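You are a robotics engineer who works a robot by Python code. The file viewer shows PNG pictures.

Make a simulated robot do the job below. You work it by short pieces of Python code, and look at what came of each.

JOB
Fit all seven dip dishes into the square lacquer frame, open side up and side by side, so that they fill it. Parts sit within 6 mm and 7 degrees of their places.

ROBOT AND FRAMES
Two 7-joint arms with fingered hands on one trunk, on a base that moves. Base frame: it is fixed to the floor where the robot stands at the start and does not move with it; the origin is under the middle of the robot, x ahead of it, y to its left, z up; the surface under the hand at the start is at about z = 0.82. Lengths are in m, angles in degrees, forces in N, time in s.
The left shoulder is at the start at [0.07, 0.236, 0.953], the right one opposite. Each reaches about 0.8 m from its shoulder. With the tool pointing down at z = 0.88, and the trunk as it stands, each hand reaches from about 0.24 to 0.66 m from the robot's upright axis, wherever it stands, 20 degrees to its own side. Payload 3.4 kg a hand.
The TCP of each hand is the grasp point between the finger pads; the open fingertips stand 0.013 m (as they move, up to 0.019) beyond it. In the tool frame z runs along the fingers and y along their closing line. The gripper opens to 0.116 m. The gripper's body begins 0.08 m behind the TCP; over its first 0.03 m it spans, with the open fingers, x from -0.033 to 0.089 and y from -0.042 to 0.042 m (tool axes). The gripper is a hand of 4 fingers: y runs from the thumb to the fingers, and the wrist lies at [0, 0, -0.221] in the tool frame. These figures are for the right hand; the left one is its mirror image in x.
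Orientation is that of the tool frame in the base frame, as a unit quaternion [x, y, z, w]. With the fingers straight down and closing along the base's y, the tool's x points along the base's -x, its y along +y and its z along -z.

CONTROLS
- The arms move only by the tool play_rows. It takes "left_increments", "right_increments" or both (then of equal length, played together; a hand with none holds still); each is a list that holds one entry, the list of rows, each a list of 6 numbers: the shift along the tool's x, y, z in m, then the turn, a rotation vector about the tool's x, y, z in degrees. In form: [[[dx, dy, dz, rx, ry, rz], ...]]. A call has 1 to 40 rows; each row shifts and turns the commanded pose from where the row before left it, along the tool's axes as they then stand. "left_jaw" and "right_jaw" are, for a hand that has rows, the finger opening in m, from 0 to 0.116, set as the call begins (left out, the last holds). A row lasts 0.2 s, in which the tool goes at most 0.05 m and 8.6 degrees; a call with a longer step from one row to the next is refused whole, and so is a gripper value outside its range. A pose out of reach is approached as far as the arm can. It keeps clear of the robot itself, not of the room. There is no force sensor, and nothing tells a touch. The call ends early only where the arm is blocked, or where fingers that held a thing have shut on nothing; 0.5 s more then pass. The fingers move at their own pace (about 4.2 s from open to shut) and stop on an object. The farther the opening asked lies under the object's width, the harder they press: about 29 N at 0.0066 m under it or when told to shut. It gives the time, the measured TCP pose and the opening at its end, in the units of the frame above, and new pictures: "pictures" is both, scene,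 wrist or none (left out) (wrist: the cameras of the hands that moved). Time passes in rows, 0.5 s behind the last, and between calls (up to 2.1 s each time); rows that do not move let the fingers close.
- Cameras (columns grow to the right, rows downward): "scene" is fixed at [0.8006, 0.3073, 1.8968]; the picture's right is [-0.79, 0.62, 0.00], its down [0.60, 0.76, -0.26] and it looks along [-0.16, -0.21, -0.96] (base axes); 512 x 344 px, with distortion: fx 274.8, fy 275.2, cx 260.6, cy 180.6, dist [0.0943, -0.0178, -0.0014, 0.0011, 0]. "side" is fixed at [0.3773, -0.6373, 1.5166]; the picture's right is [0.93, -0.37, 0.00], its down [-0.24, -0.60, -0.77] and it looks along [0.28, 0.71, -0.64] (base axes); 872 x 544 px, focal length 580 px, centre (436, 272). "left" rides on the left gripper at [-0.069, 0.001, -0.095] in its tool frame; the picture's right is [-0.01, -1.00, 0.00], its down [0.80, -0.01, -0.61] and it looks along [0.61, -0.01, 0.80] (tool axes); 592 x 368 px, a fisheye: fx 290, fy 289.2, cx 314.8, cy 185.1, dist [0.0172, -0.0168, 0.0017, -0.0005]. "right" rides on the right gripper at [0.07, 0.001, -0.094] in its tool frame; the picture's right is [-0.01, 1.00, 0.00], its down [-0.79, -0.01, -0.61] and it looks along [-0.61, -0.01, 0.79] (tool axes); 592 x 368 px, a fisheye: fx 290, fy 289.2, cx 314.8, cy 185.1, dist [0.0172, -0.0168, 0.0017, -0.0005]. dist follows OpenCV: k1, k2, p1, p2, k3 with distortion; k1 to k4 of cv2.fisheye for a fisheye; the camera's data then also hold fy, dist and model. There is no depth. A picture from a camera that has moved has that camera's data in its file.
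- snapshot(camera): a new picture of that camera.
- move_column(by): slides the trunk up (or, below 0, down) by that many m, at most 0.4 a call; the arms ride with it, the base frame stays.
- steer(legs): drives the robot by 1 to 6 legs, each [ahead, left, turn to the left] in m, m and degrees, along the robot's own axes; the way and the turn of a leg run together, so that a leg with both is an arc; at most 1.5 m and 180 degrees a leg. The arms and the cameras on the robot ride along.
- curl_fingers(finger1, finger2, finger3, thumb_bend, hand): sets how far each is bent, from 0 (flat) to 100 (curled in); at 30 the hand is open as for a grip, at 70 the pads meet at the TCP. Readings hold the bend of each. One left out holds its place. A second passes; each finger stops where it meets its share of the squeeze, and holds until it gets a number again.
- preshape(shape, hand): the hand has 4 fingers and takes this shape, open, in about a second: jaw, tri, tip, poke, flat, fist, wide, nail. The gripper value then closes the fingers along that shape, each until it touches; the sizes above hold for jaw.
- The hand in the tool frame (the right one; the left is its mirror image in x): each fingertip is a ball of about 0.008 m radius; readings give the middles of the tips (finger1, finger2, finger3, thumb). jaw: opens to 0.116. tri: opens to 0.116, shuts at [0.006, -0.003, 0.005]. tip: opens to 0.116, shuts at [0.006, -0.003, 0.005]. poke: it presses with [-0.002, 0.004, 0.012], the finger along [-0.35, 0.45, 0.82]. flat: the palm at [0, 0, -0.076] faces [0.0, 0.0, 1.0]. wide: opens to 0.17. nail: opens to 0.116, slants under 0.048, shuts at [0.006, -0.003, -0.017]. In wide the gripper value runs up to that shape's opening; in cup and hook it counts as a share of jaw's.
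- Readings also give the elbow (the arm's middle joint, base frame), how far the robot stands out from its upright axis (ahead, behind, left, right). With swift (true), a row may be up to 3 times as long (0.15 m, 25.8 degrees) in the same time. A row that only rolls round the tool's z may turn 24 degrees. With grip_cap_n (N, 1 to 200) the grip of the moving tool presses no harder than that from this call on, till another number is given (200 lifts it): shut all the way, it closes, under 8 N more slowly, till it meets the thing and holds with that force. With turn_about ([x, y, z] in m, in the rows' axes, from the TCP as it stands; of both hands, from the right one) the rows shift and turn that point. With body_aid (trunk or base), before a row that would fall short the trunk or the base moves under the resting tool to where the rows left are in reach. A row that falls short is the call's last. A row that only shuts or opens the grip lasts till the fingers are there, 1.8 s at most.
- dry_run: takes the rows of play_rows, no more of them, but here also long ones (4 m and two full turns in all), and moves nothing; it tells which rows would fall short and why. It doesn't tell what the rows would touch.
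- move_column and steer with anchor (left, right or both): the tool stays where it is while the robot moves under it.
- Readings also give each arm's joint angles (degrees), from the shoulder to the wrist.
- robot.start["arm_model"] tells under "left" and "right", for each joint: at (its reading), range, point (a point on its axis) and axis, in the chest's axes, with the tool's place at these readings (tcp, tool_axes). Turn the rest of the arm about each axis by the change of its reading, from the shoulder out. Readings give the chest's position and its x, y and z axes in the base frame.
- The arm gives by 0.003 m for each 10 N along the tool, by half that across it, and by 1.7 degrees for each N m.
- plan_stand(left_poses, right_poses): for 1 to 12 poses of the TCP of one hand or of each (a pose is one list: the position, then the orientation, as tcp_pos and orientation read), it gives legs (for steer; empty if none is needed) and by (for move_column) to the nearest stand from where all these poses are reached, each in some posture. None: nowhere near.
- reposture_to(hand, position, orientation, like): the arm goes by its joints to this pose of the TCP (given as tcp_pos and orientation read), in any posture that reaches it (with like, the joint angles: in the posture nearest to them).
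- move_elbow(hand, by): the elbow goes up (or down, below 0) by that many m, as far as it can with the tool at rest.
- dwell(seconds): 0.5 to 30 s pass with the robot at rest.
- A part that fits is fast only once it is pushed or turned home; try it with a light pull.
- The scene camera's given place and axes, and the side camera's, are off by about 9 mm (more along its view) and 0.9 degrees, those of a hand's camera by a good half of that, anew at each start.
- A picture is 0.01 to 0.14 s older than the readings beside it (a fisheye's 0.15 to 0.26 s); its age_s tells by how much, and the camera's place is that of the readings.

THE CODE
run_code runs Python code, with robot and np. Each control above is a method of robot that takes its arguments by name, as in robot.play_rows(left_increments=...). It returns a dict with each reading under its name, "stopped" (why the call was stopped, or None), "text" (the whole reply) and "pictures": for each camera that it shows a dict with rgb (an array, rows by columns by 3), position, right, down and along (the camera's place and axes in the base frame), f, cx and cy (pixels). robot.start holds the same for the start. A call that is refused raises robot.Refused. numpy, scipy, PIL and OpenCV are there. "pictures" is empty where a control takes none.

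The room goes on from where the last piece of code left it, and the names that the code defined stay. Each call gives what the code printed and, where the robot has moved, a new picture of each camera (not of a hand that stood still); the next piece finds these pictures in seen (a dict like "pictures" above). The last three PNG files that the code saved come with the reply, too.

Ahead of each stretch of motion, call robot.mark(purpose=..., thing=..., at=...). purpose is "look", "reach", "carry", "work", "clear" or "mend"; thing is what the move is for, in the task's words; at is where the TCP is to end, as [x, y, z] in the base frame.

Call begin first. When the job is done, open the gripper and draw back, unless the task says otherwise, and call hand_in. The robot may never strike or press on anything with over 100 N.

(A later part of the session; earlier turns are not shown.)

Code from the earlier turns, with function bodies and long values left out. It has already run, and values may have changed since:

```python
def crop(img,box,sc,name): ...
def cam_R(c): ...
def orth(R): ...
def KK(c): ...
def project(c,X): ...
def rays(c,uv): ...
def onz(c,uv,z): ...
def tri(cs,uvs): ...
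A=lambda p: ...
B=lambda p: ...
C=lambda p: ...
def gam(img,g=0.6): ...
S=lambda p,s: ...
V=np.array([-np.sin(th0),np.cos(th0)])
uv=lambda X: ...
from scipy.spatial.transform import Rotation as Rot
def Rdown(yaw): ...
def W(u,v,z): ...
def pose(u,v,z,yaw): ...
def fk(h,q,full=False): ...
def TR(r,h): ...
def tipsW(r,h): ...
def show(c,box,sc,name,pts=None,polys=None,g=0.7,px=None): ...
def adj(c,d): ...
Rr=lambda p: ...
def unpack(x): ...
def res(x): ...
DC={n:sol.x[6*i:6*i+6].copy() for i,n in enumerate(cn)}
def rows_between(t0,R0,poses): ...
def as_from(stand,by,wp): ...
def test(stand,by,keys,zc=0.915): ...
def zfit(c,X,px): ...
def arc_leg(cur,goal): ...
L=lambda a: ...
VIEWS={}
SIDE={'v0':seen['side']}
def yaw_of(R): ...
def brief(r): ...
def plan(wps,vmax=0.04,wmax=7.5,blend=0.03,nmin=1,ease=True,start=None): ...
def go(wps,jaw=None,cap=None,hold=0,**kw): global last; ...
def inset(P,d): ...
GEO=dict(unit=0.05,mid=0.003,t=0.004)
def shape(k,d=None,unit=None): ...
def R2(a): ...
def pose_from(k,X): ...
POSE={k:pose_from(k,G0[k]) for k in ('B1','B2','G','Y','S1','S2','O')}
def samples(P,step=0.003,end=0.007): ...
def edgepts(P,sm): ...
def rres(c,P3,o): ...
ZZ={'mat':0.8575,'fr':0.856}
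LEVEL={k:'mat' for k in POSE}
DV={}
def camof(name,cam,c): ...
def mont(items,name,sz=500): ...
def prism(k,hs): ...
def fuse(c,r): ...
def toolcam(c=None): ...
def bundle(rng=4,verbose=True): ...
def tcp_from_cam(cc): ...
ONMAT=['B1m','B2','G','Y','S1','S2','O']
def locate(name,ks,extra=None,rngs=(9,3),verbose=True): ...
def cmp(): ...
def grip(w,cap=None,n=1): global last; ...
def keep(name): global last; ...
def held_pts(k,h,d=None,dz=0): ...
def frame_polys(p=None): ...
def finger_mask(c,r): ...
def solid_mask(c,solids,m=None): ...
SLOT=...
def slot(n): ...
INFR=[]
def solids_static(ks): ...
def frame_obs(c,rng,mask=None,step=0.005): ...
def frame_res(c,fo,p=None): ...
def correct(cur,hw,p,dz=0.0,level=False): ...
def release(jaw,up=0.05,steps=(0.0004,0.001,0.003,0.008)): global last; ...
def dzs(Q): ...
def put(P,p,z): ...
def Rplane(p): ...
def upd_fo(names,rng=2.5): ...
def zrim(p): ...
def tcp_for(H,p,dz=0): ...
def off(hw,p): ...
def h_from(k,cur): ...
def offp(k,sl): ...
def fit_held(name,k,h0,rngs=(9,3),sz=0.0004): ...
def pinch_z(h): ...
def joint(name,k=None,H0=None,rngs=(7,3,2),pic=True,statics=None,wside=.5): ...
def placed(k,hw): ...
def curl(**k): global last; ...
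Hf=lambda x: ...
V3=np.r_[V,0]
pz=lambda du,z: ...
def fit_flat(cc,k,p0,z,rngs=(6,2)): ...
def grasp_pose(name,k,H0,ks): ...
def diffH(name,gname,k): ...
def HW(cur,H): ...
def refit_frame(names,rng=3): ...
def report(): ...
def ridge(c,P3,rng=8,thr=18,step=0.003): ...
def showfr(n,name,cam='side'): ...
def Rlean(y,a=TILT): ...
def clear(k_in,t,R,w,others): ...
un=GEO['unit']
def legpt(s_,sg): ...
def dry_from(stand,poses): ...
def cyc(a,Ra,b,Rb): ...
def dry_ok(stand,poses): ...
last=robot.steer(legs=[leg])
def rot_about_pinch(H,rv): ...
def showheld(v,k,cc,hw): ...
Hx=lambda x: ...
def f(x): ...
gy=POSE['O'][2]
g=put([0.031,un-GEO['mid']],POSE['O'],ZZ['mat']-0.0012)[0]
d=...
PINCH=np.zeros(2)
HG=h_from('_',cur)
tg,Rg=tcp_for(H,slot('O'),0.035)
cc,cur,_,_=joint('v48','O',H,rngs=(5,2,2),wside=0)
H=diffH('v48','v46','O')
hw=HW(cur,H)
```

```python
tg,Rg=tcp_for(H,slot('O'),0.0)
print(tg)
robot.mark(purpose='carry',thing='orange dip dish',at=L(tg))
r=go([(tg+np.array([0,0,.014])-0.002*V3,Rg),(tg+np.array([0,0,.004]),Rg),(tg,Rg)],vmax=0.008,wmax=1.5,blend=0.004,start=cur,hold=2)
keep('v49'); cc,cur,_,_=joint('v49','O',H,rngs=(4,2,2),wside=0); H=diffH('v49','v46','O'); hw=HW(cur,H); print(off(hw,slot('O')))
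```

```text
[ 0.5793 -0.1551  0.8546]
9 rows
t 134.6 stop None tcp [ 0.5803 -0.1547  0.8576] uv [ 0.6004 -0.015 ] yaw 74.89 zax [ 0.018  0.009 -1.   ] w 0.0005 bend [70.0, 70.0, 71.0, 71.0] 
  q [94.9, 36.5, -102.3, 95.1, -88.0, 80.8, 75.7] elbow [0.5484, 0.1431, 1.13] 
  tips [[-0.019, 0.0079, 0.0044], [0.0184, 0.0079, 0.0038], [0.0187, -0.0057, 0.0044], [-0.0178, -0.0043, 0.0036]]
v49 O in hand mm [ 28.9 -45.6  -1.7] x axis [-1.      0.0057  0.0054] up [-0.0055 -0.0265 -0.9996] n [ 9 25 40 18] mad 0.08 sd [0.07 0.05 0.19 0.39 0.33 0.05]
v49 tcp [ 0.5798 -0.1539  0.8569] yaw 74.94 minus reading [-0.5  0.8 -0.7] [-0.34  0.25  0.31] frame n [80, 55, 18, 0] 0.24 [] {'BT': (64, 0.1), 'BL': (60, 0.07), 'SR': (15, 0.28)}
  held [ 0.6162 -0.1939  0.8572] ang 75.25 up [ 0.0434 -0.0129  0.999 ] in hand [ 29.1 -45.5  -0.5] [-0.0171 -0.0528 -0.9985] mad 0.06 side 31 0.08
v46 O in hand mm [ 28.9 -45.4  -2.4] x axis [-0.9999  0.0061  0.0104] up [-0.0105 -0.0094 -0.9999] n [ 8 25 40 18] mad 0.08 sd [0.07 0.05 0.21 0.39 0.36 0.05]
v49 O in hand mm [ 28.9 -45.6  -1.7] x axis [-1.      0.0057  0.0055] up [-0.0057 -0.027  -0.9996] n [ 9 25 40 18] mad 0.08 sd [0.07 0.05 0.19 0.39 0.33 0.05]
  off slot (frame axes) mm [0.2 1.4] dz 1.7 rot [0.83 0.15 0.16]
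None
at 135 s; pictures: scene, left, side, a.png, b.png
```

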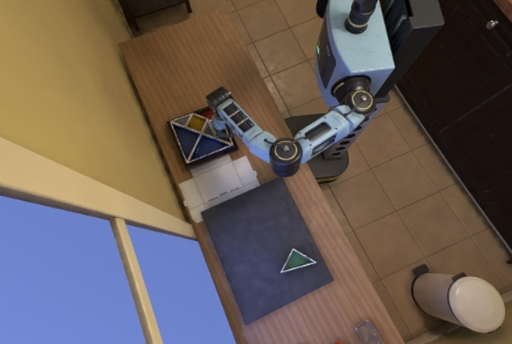

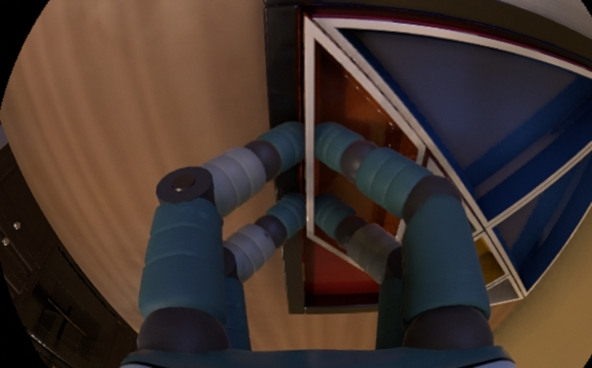

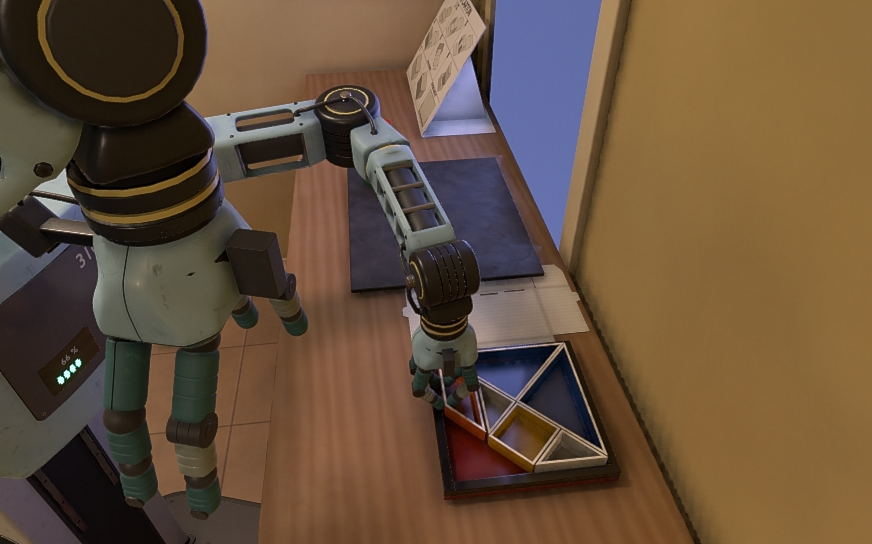

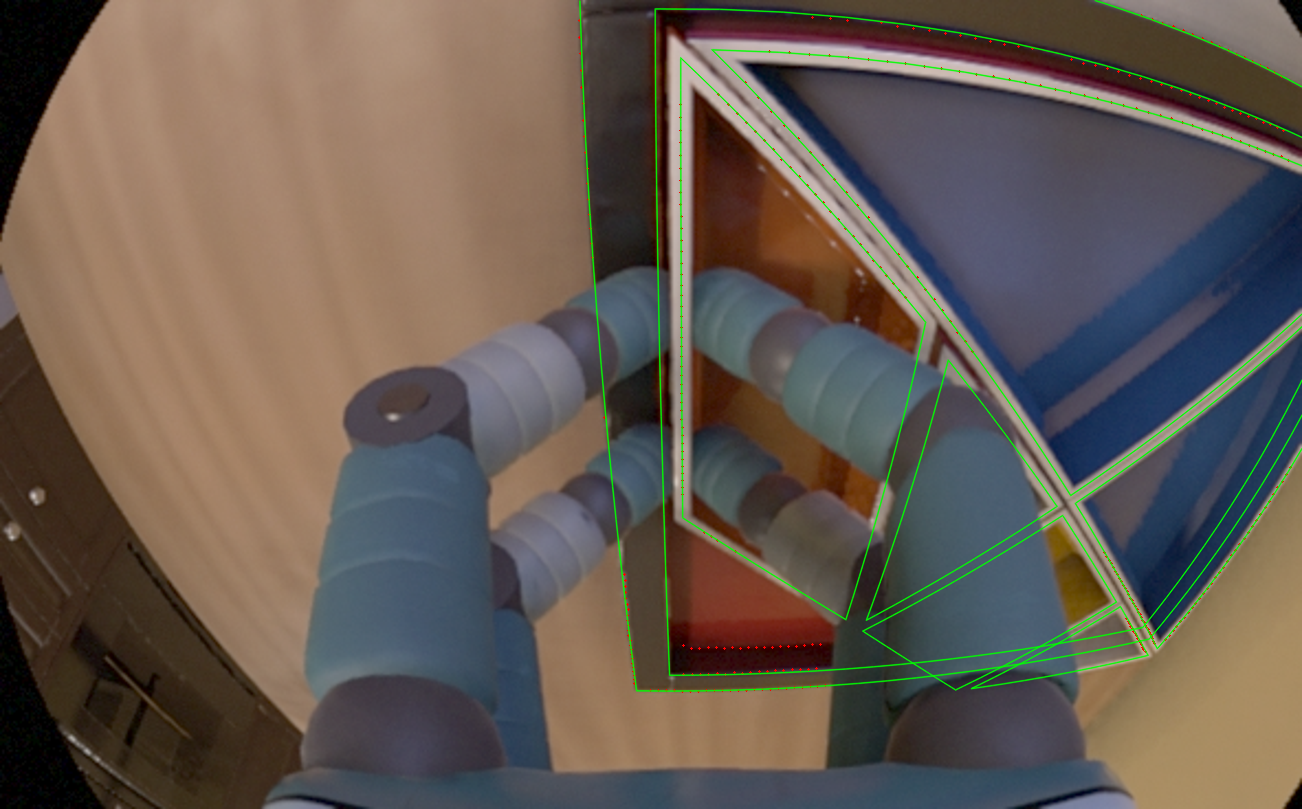

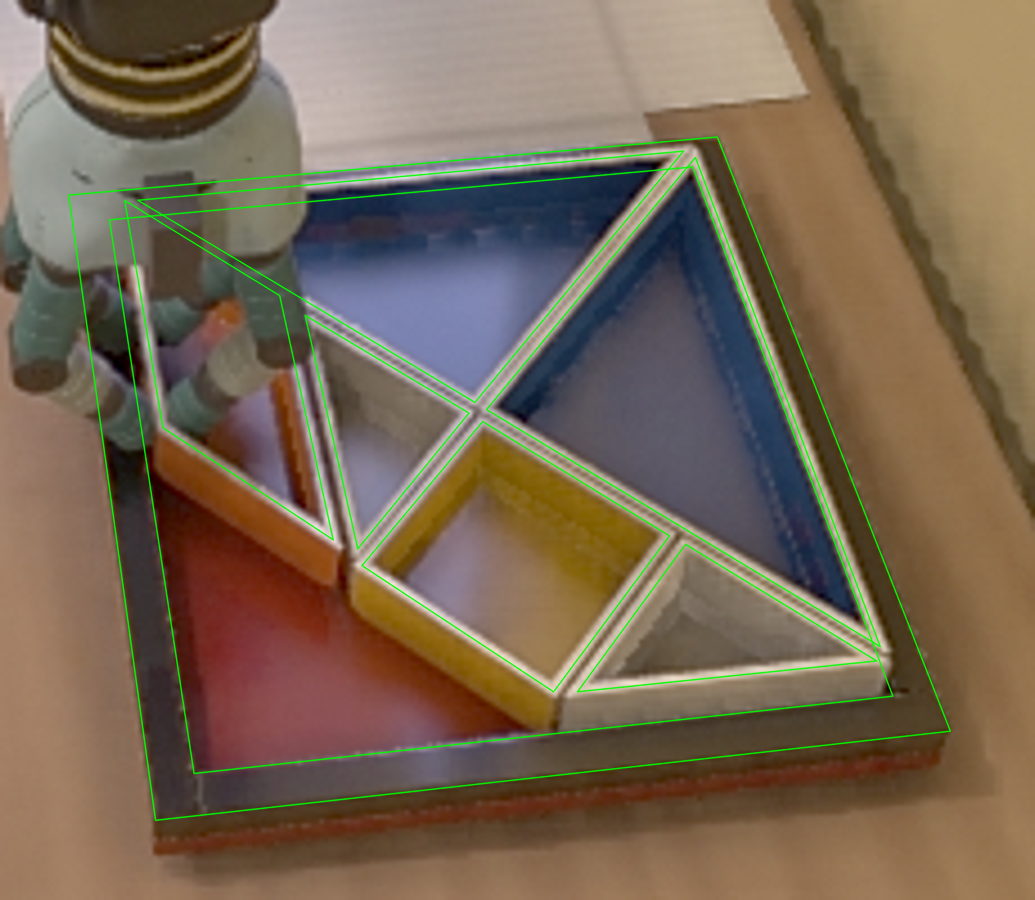

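```python
robot.mark(purpose='clear',thing='orange dip dish',at=L(cur[0]+np.array([0,0,0.055])))
r=release(0.014,0.055,steps=(0.0003,0.001,0.003,0.008))
placed('OO',hw)
keep('v50'); cc,cur,_,_=joint('v50',pic=False); SIDE.pop('v50'); refit_frame(['v50'],3)
print(INFR,ONMAT,POSE['G'])
```

```text
t 137.2 stop None tcp [ 0.581  -0.1568  0.9104] uv [ 0.6016 -0.0168] yaw 74.89 zax [ 0.021  0.009 -1.   ] w 0.0148 bend [65.0, 65.0, 65.0, 65.0] 
  q [99.5, 36.9, -98.8, 95.5, -84.0, 86.7, 75.3] elbow [0.547, 0.1474, 1.1507] 
  tips [[-0.019, 0.0159, 0.0037], [0.0187, 0.0139, 0.0051], [0.0195, -0.0155, 0.0052], [-0.0196, -0.0152, 0.0038]]
v50 tcp [ 0.5799 -0.1553  0.9079] yaw 74.92 minus reading [-1.1  1.5 -2.5] [-0.43  0.31  0.35] frame n [84, 43, 12, 0] 0.22 [] {'BT': (57, 0.03), 'BL': (75, 0.15), 'SC': (10, 0.34), 'OO': (39, 0.51)}
frame [  0.6637  -0.2082 -15.0174   0.8407   0.1012   0.1137] [0.0007 0.0142] [{'BT': 57, 'BL': 93, 'SR': 0, 'YY': 0, 'SC': 8, 'OO': 54}]
  BT centre off ideal place mm [-0.6 -1. ] deg 0.32
  BL centre off ideal place mm [ 1.1 -0.9] deg -0.30
  SR centre off ideal place mm [ 0.8 -1. ] deg -0.39
  YY centre off ideal place mm [ 0.9 -1. ] deg -0.46
  SC centre off ideal place mm [ 1.7 -1.1] deg 0.33
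  OO centre off ideal place mm [0.5 2. ] deg 1.02
['BT', 'BL', 'SR', 'YY', 'SC', 'OO'] ['G'] [  0.6998   0.4296 156.0286]
at 137 s; pictures: scene, left, side
```

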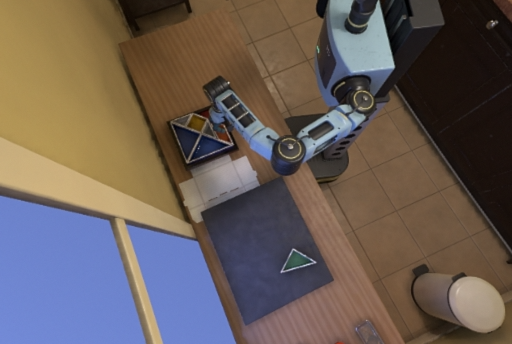

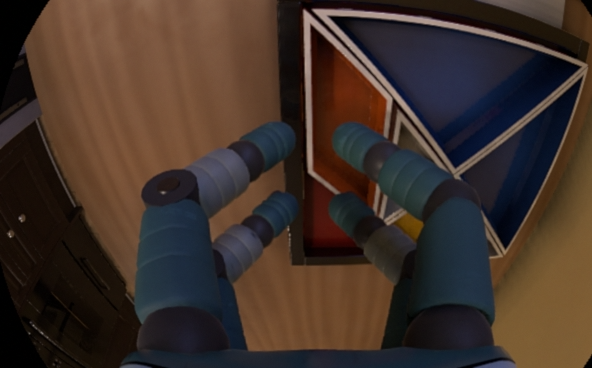

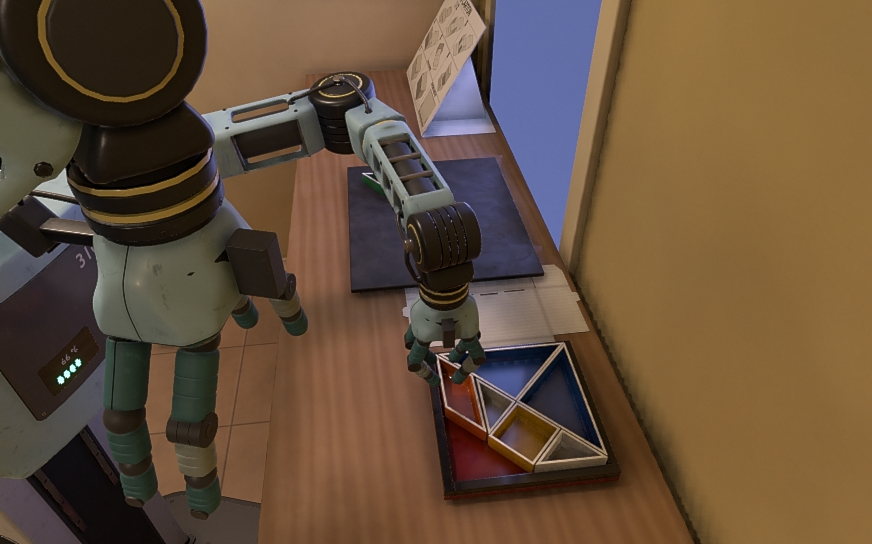

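```python
print(HG,PINCH,ZZ,SLOT)
g=put(legpt(0.035,1),POSE['G'],ZZ['mat']-0.002)[0]; print(g, legpt(0.035,1), shape('G'))
```

```text
(array([ 0.029 , -0.0452, -0.0021]), array([[-1.    ,  0.0036,  0.0013],
       [ 0.0036,  1.    , -0.0018],
       [-0.0013, -0.0018, -1.    ]])) [0. 0.] {'mat': 0.8575760545671572, 'fr': np.float64(0.8562287802340671)} {'T': (2, 0, 90, 1.3, 0.3), 'L': (0, 2, 180, 0.3, 1.3), 'R': (1, -2, 0, 0.3, -1.2), 'C': (-1, 0, -90, 1.8, -1.3), 'O': (-1, 0, 90, 0.3, -0.3), 'G': (-1, -1, 135, -0.8, -0.8), 'Y': (-0.5, -0.5, -135, 1.2, -0.9)}
[0.6612 0.3988 0.8553] [0.0228 0.0438] [[-0.064   0.0027]
 [ 0.064   0.0027]
 [ 0.      0.0667]]
at 137 s; pictures: none, as the robot has not moved
```

```python
gy=POSE['G'][2]-45
print(LEVEL)
for w in (0.012,0.014,0.016): print(w,clear('G',g,Rdown(gy),w,[]))
sc=robot.snapshot(camera='scene')['pictures']['scene']
show(adj(sc,DC['scene']),(265,235,335,290),12,'a.png',polys=[put(shape('G'),POSE['G'],ZZ['mat'])])
Hn=h_from('G',(g,Rdown(gy))); print(Hn); tg,Rg=tcp_for(Hn,slot('G'),0.038); print(tg,yaw_of(Rg),uv(tg),uv(g))
```

```text
{'B1': 'mat', 'B2': 'mat', 'G': 'mat', 'Y': 'mat', 'S1': 'mat', 'S2': 'mat', 'O': 'mat', 'B1m': 'mat', 'BT': 'fr', 'BL': 'fr', 'S2m': 'mat', '_': 'mat', 'SR': 'fr', 'YY': 'fr', 'SC': 'fr', 'OO': 'fr'}
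0.012 {('f1', 'G'): [28.1, 4.5, 43.7], ('f2', 'G'): [55.0, 4.5, 9.8], ('f3', 'G'): [25.5, 4.5, 3.3], ('th', 'G'): [2.6, 4.5, 41.3]}
0.014 {('f1', 'G'): [28.8, 5.5, 43.9], ('f2', 'G'): [55.7, 5.5, 10.5], ('f3', 'G'): [25.0, 5.5, 3.3], ('th', 'G'): [2.1, 5.5, 41.3]}
0.016 {('f1', 'G'): [29.5, 6.5, 44.2], ('f2', 'G'): [56.4, 6.5, 11.3], ('f3', 'G'): [24.5, 6.5, 3.3], ('th', 'G'): [1.5, 6.5, 41.3]}
(array([-0.0148, -0.0471, -0.0017]), array([[-0.7071,  0.7071, -0.0032],
       [ 0.7071,  0.7071, -0.0051],
       [-0.0014, -0.0058, -1.    ]]))
[ 0.5523 -0.2461  0.8916] 74.98129883377726 [[ 0.5945 -0.1104]] [[0.5498 0.5421]]
at 137 s; pictures: a.png
```

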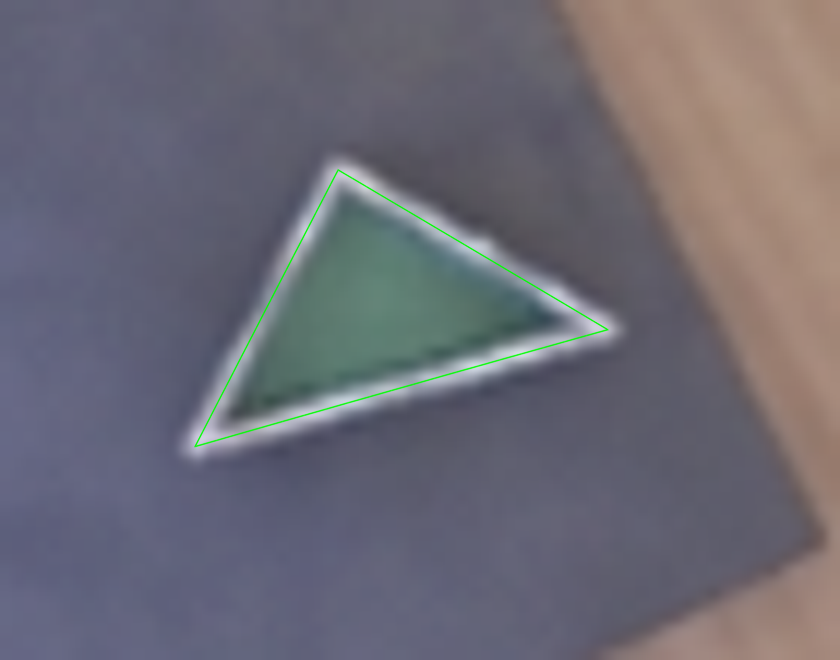

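```python
hov=g+np.array([0,0,0.04])
t0,R0=TR(last,'left')
robot.mark(purpose='reach',thing='green dip dish',at=L(g))
pre=hov+0.12*(t0-hov); pre[2]=0.922
r=go([(pre,Rdown(gy-3)),(hov,Rdown(gy))],jaw=0.0115,hold=1)
keep('v51'); cc,cur=locate('v51',['G'])
show(cc,(0,0,592,368),2.2,'a.png',polys=[put(shape('G'),POSE['G'],ZZ['mat'])])
print('target',g,gy)
```

```text
18 rows
t 141.9 stop None tcp [0.6612 0.3983 0.8938] uv [0.5499 0.5416] yaw 110.78 zax [-0.004 -0.002 -1.   ] w 0.0101 bend [66.0, 66.0, 66.0, 67.0] 
  q [106.7, 112.0, -98.8, 87.3, -96.3, 96.4, 29.2] elbow [0.3576, 0.4124, 1.0886] 
  tips [[-0.019, 0.014, 0.0047], [0.0187, 0.0143, 0.0051], [0.0191, -0.0128, 0.0048], [-0.0181, -0.0142, 0.0052]]
v51 seen tcp [0.6613 0.402  0.8951] yaw 110.86 zax [-0.0024 -0.0036 -1.    ] minus reading mm [0.1 3.7 1.3] {'G': (64, 0.08)}
target [0.6612 0.3988 0.8553] 111.02862799672249
at 142 s; pictures: scene, left, side, a.png
```

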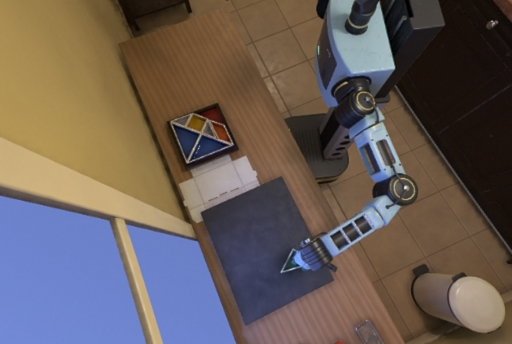

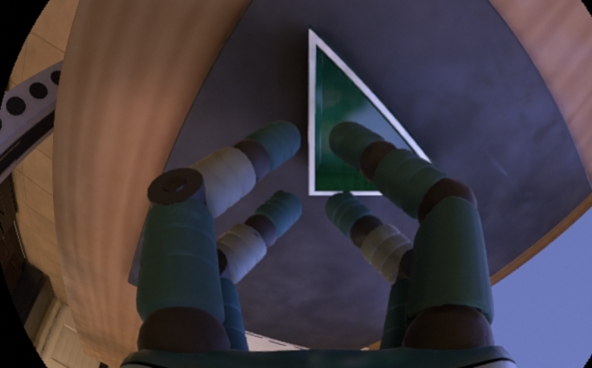

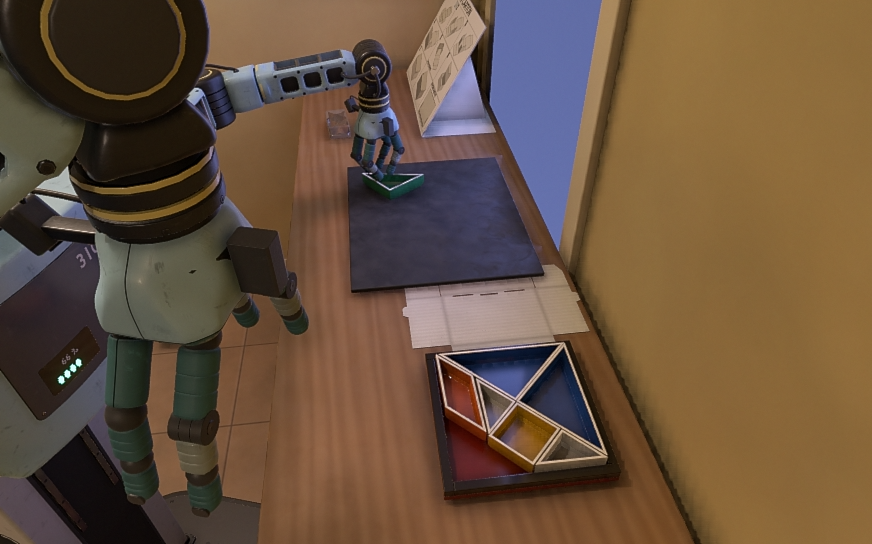

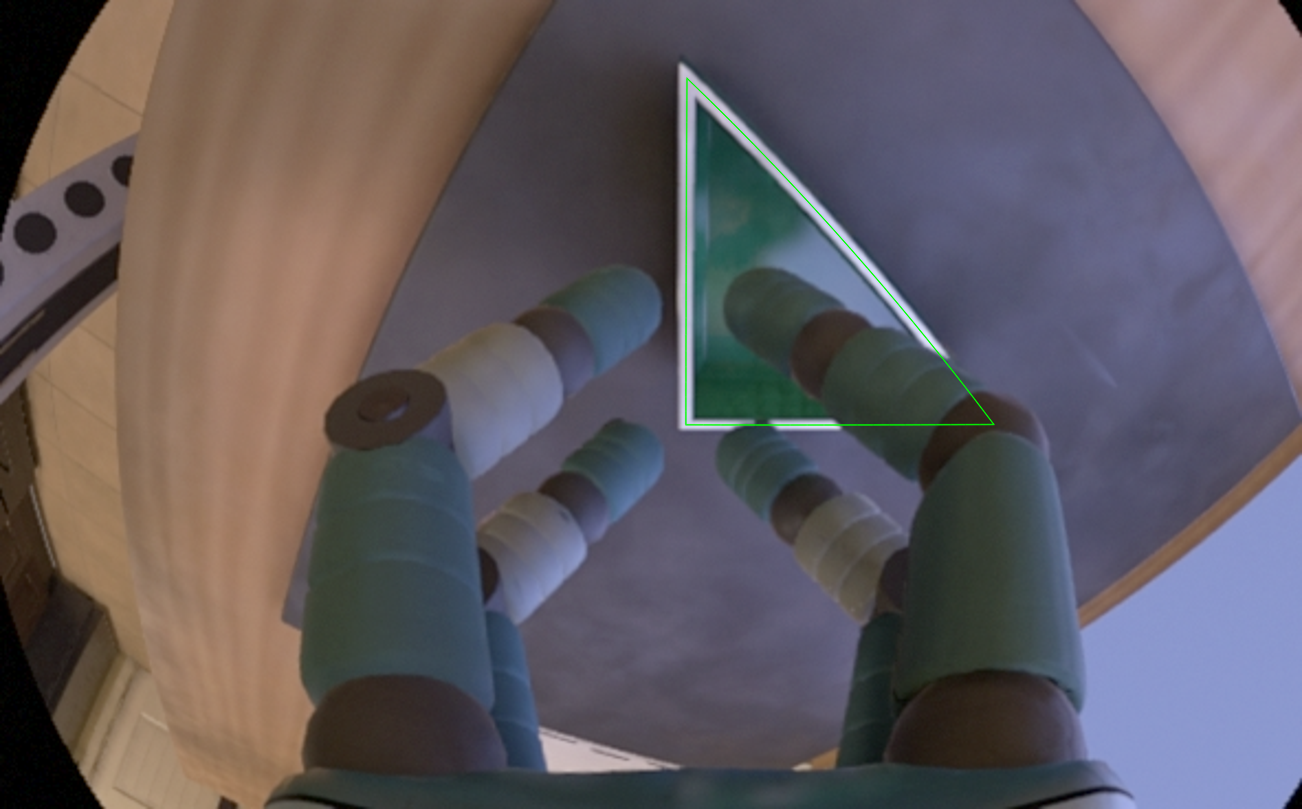

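```python
Rg=Rdown(gy)
r=go([(g+np.array([0,0,.018]),Rg),(g-np.array([0,0,.0003]),Rg)],vmax=0.014,wmax=3,blend=0.006,start=cur,hold=1)
keep('v52'); cc,cur=locate('v52',['G'])
print('target',g,'err tool mm',(cur[1].T@(cur[0]-g)*1e3).round(1))
print(clear('G',cur[0],cur[1],0.0115,[]))
show(cc,(0,0,592,368),2.2,'a.png',polys=[put(shape('G'),POSE['G'],ZZ['mat'])])
```

```text
7 rows
t 143.7 stop None tcp [0.6605 0.3964 0.8548] uv [0.5497 0.5396] yaw 110.78 zax [-0.001  0.003 -1.   ] w 0.0101 bend [66.0, 66.0, 66.0, 67.0] 
  q [104.3, 112.3, -104.3, 88.1, -95.5, 88.6, 30.1] elbow [0.3558, 0.4144, 1.0864] 
  tips [[-0.019, 0.014, 0.0047], [0.0187, 0.0143, 0.0051], [0.0191, -0.0128, 0.0048], [-0.0181, -0.0142, 0.0052]]
v52 seen tcp [0.6606 0.3971 0.8548] yaw 110.80 zax [-0.0015  0.002  -1.    ] minus reading mm [0.1 0.7 0. ] {'G': (51, 0.1)}
target [0.6612 0.3988 0.8553] err tool mm [1.4 1.2 0.5]
{('f1', 'G'): [29.6, 5.4, 42.6], ('f2', 'G'): [56.6, 5.5, 9.7], ('f3', 'G'): [27.0, 3.0, 1.8], ('th', 'G'): [4.0, 3.2, 39.7]}
at 144 s; pictures: scene, left, side, a.png
```

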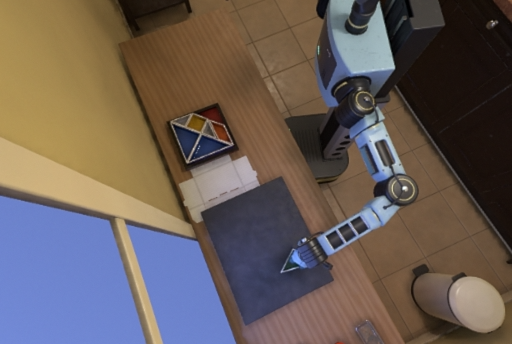

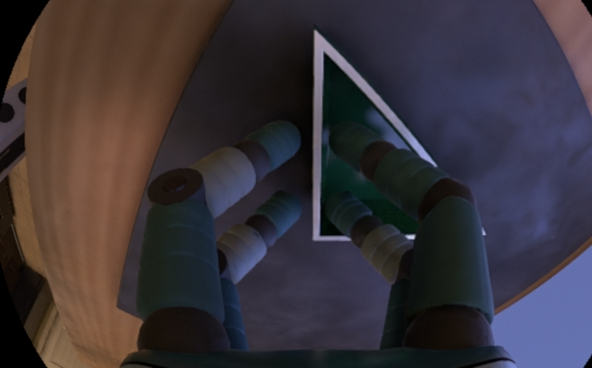

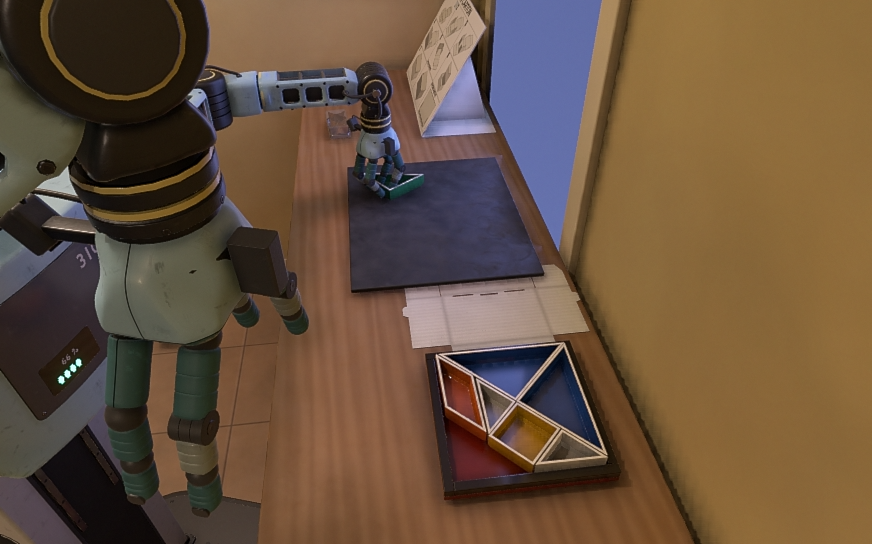

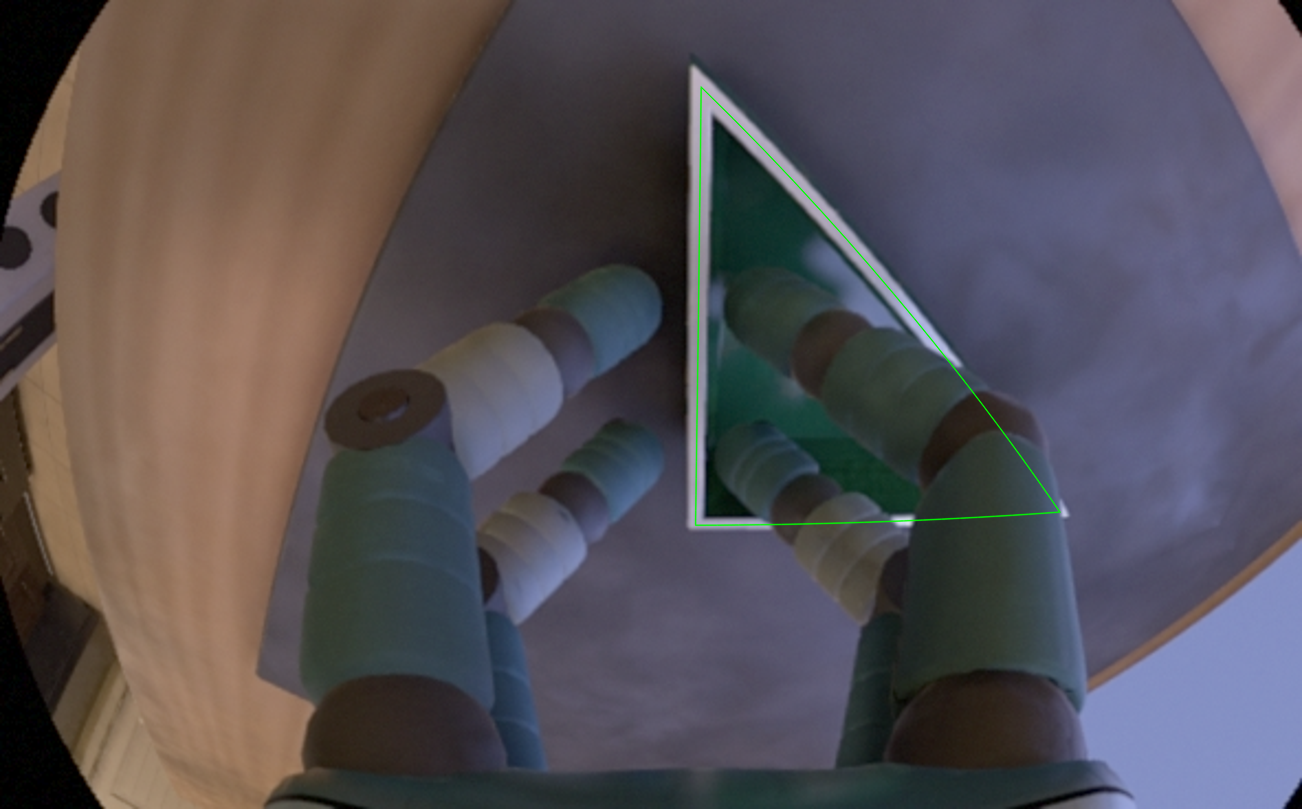

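```python
grip(0.0,n=2)
keep('v53'); c,rr=VIEWS['v53']; DV['v53']=DV['v52'].copy()
cc=adj(adj(fuse(c,rr),DV['v53']),DC['left']); cur=tcp_from_cam(cc)
G0=POSE['G'].copy()
POSE['G']=fit_flat(cc,'G',POSE['G'],ZZ['mat']); PINCH=np.zeros(2)
HG=h_from('G',cur); print(cur[0],HG, POSE['G']-G0)
a=fit_held('v53','G',HG,rngs=(4,2))
show(cc,(0,0,592,368),2.2,'a.png',polys=[put(shape('G'),POSE['G'],ZZ['mat'])])
```

```text
t 145.0 stop None tcp [0.6606 0.3965 0.8546] uv [0.5498 0.5398] yaw 110.78 zax [-0.001  0.003 -1.   ] w 0.002 bend [70.0, 71.0, 71.0, 73.0] 
  q [104.2, 112.3, -104.4, 88.1, -95.6, 88.5, 30.2] elbow [0.3558, 0.4144, 1.0864] 
  tips [[-0.0189, 0.0083, 0.0039], [0.0187, 0.0066, 0.0036], [0.019, -0.0073, 0.0049], [-0.0191, -0.0066, 0.0025]]
G [  0.6978   0.4295 157.1066] [38 39  6] 0.07890386923614266
[0.6607 0.3972 0.8546] (array([-0.0171, -0.0461, -0.0024]), array([[-0.691 ,  0.7229, -0.0059],
       [ 0.7229,  0.6909, -0.0053],
       [ 0.0003, -0.0079, -1.    ]])) [-0.0021 -0.      1.0779]
v53 G in hand mm [-17.  -46.1  -1.8] x axis [-0.6906  0.7232  0.0029] up [-0.0234 -0.0183 -0.9996] n [39 39  6] mad 0.09 sd [0.13 0.03 0.73 0.68 0.45 0.05]
at 145 s; pictures: scene, left, side, a.png
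```

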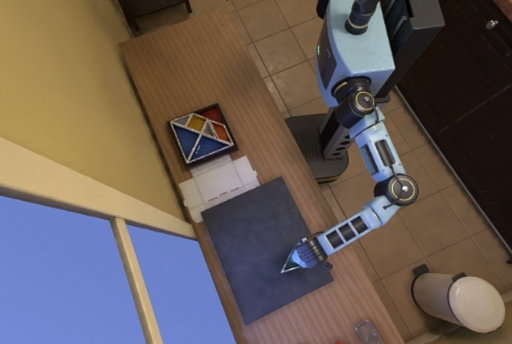

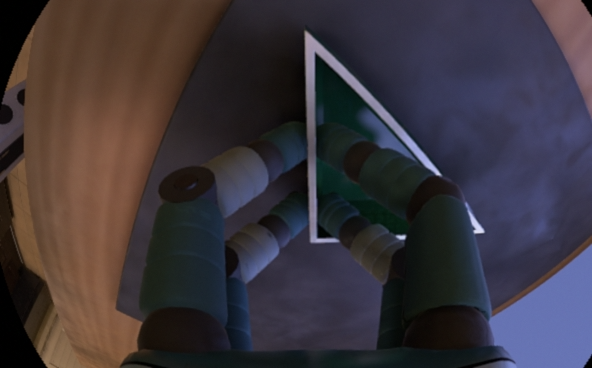

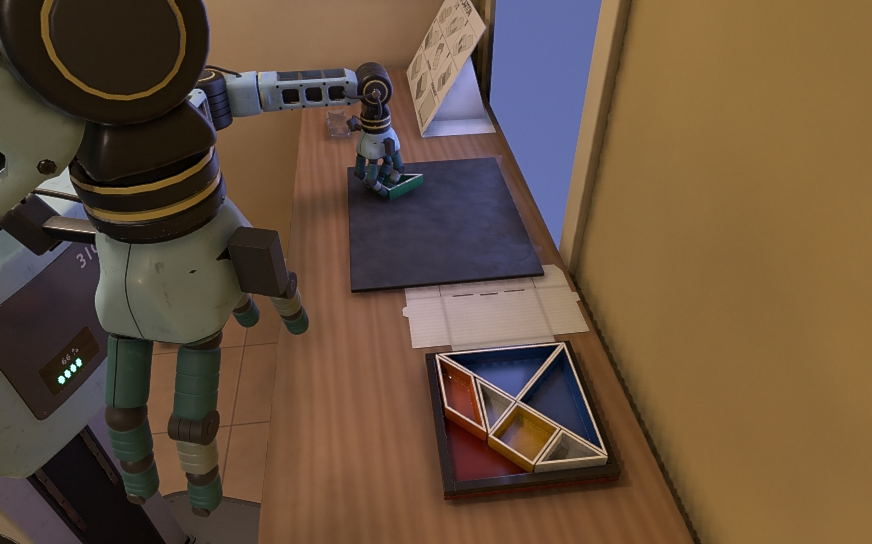

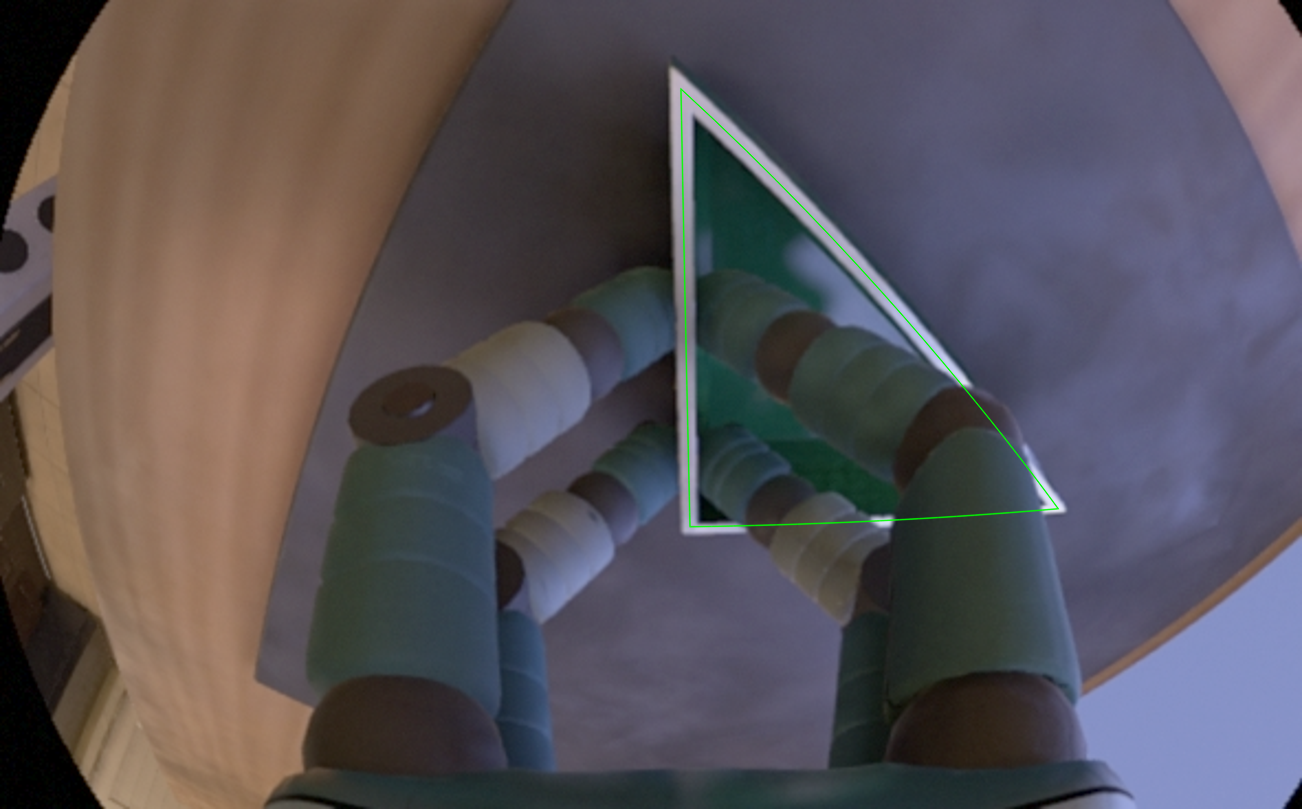

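```python
tg,Rg=tcp_for(HG,slot('G'),0.0)
robot.mark(purpose='carry',thing='green dip dish',at=L(tg))
r=go([(cur[0]+np.array([0,0,.05]),cur[1])],vmax=0.016,start=cur)
keep('v54'); H=diffH('v54','v53','G'); print(H[0],H[1][:,2],np.degrees(Rot.from_matrix(H[1]@HG[1].T).as_rotvec()))
```

```text
6 rows
t 146.8 stop None tcp [0.6606 0.3958 0.9051] uv [0.5499 0.5391] yaw 110.78 zax [-0.001  0.003 -1.   ] w 0.002 bend [70.0, 71.0, 71.0, 73.0] 
  q [106.6, 112.0, -97.1, 88.4, -96.7, 98.0, 30.0] elbow [0.3561, 0.4134, 1.0865] 
  tips [[-0.0188, 0.0068, 0.0044], [0.0187, 0.0066, 0.0036], [0.019, -0.0073, 0.0049], [-0.0191, -0.0066, 0.0025]]
v53 G in hand mm [-17.  -46.1  -1.8] x axis [-0.6906  0.7232  0.0029] up [-0.0234 -0.0183 -0.9996] n [39 39  6] mad 0.09 sd [0.13 0.03 0.73 0.68 0.45 0.05]
v54 G in hand mm [-17.  -46.3  -1.3] x axis [-0.6916  0.7221 -0.0128] up [-0.018  -0.035  -0.9992] n [40 39  6] mad 0.12 sd [0.13 0.03 0.72 0.67 0.45 0.05]
[-0.017  -0.0463 -0.0019] [-0.0005 -0.0219 -0.9998] [-0.9535 -0.307   0.0842]
at 147 s; pictures: scene, left, side
```

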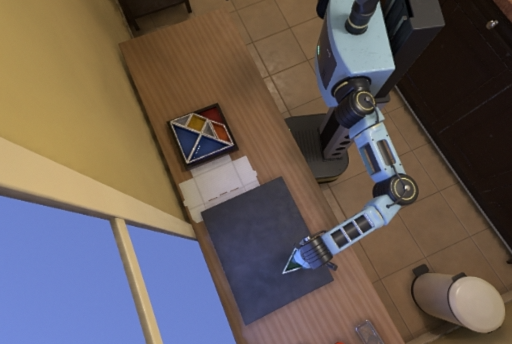

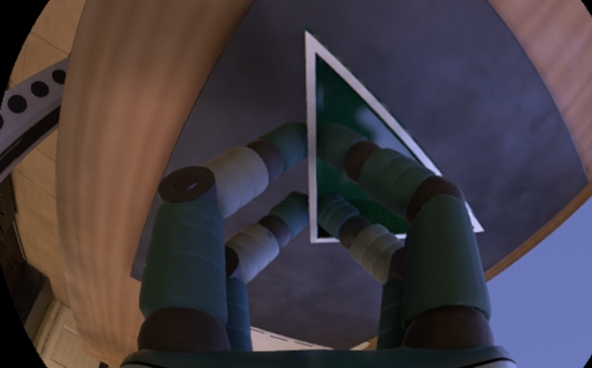

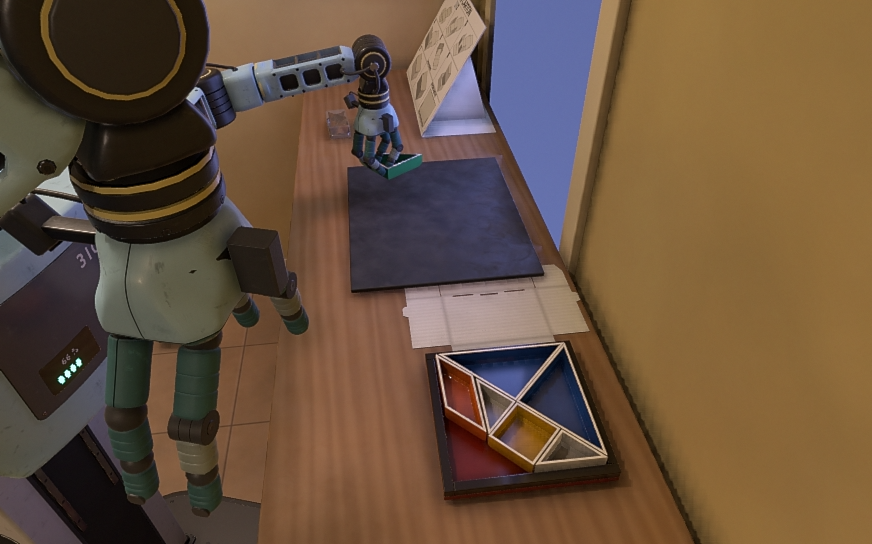

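```python
th,Rg=tcp_for(H,slot('G'),0.039)
t0,R0=TR(last,'left')
pre=th+0.06*(t0-th); pre[2]=0.912
Rpre=Rot.from_euler('z',2,degrees=True).as_matrix()@Rg
r=go([(pre,Rpre),(th,Rg)],vmax=0.038,hold=1)
keep('v55'); cc,cur,_,_=joint('v55','G',H,wside=0); H=diffH('v55','v53','G'); hw=HW(cur,H); off(hw,slot('G'))
```

```text
21 rows
t 152.0 stop None tcp [ 0.5569 -0.2474  0.8912] uv [ 0.5993 -0.1106] yaw 74.07 zax [ 0.024  0.008 -1.   ] w 0.0014 bend [71.0, 71.0, 71.0, 72.0] 
  q [97.5, 17.4, -100.1, 77.3, -82.8, 84.4, 75.6] elbow [0.5269, 0.0537, 1.1443] 
  tips [[-0.0188, 0.0068, 0.0044], [0.0196, 0.0056, 0.0041], [0.019, -0.0073, 0.0049], [-0.0193, -0.0074, 0.0039]]
v55 G in hand mm [-17.6 -46.5  -1.3] x axis [-0.6915  0.7218 -0.029 ] up [-0.0111 -0.0508 -0.9986] n [39 39  6] mad 0.35 sd [0.16 0.04 0.88 0.82 0.56 0.07]
v55 tcp [ 0.5563 -0.248   0.8901] yaw 73.94 minus reading [-0.6 -0.6 -1.1] [-0.4   0.01 -0.05] frame n [22, 0, 0, 0] 0.1 [] {'BT': (66, 0.18), 'BL': (10, 0.28), 'SR': (57, 0.14), 'YY': (50, 0.15), 'SC': (36, 0.11), 'OO': (31, 0.22)}
  held [ 0.6058 -0.2437  0.8915] ang 120.35 up [ 0.0372 -0.1089  0.9934] in hand [-17.8 -46.4  -0.1] [ 0.0739 -0.0855 -0.9936] mad 0.11 side 12 0.25
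v53 G in hand mm [-17.  -46.1  -1.8] x axis [-0.6906  0.7232  0.0029] up [-0.0234 -0.0183 -0.9996] n [39 39  6] mad 0.09 sd [0.13 0.03 0.73 0.68 0.45 0.05]
v55 G in hand mm [-17.6 -46.5  -1.4] x axis [-0.6912  0.722  -0.0309] up [-0.0081 -0.0506 -0.9987] n [40 39  6] mad 0.40 sd [0.17 0.04 0.88 0.81 0.57 0.06]
  off slot (frame axes) mm [3.9 1.1] dz 37.8 rot [1.12 0.54 0.21]
at 152 s; pictures: scene, left, side, a.png, b.png
```

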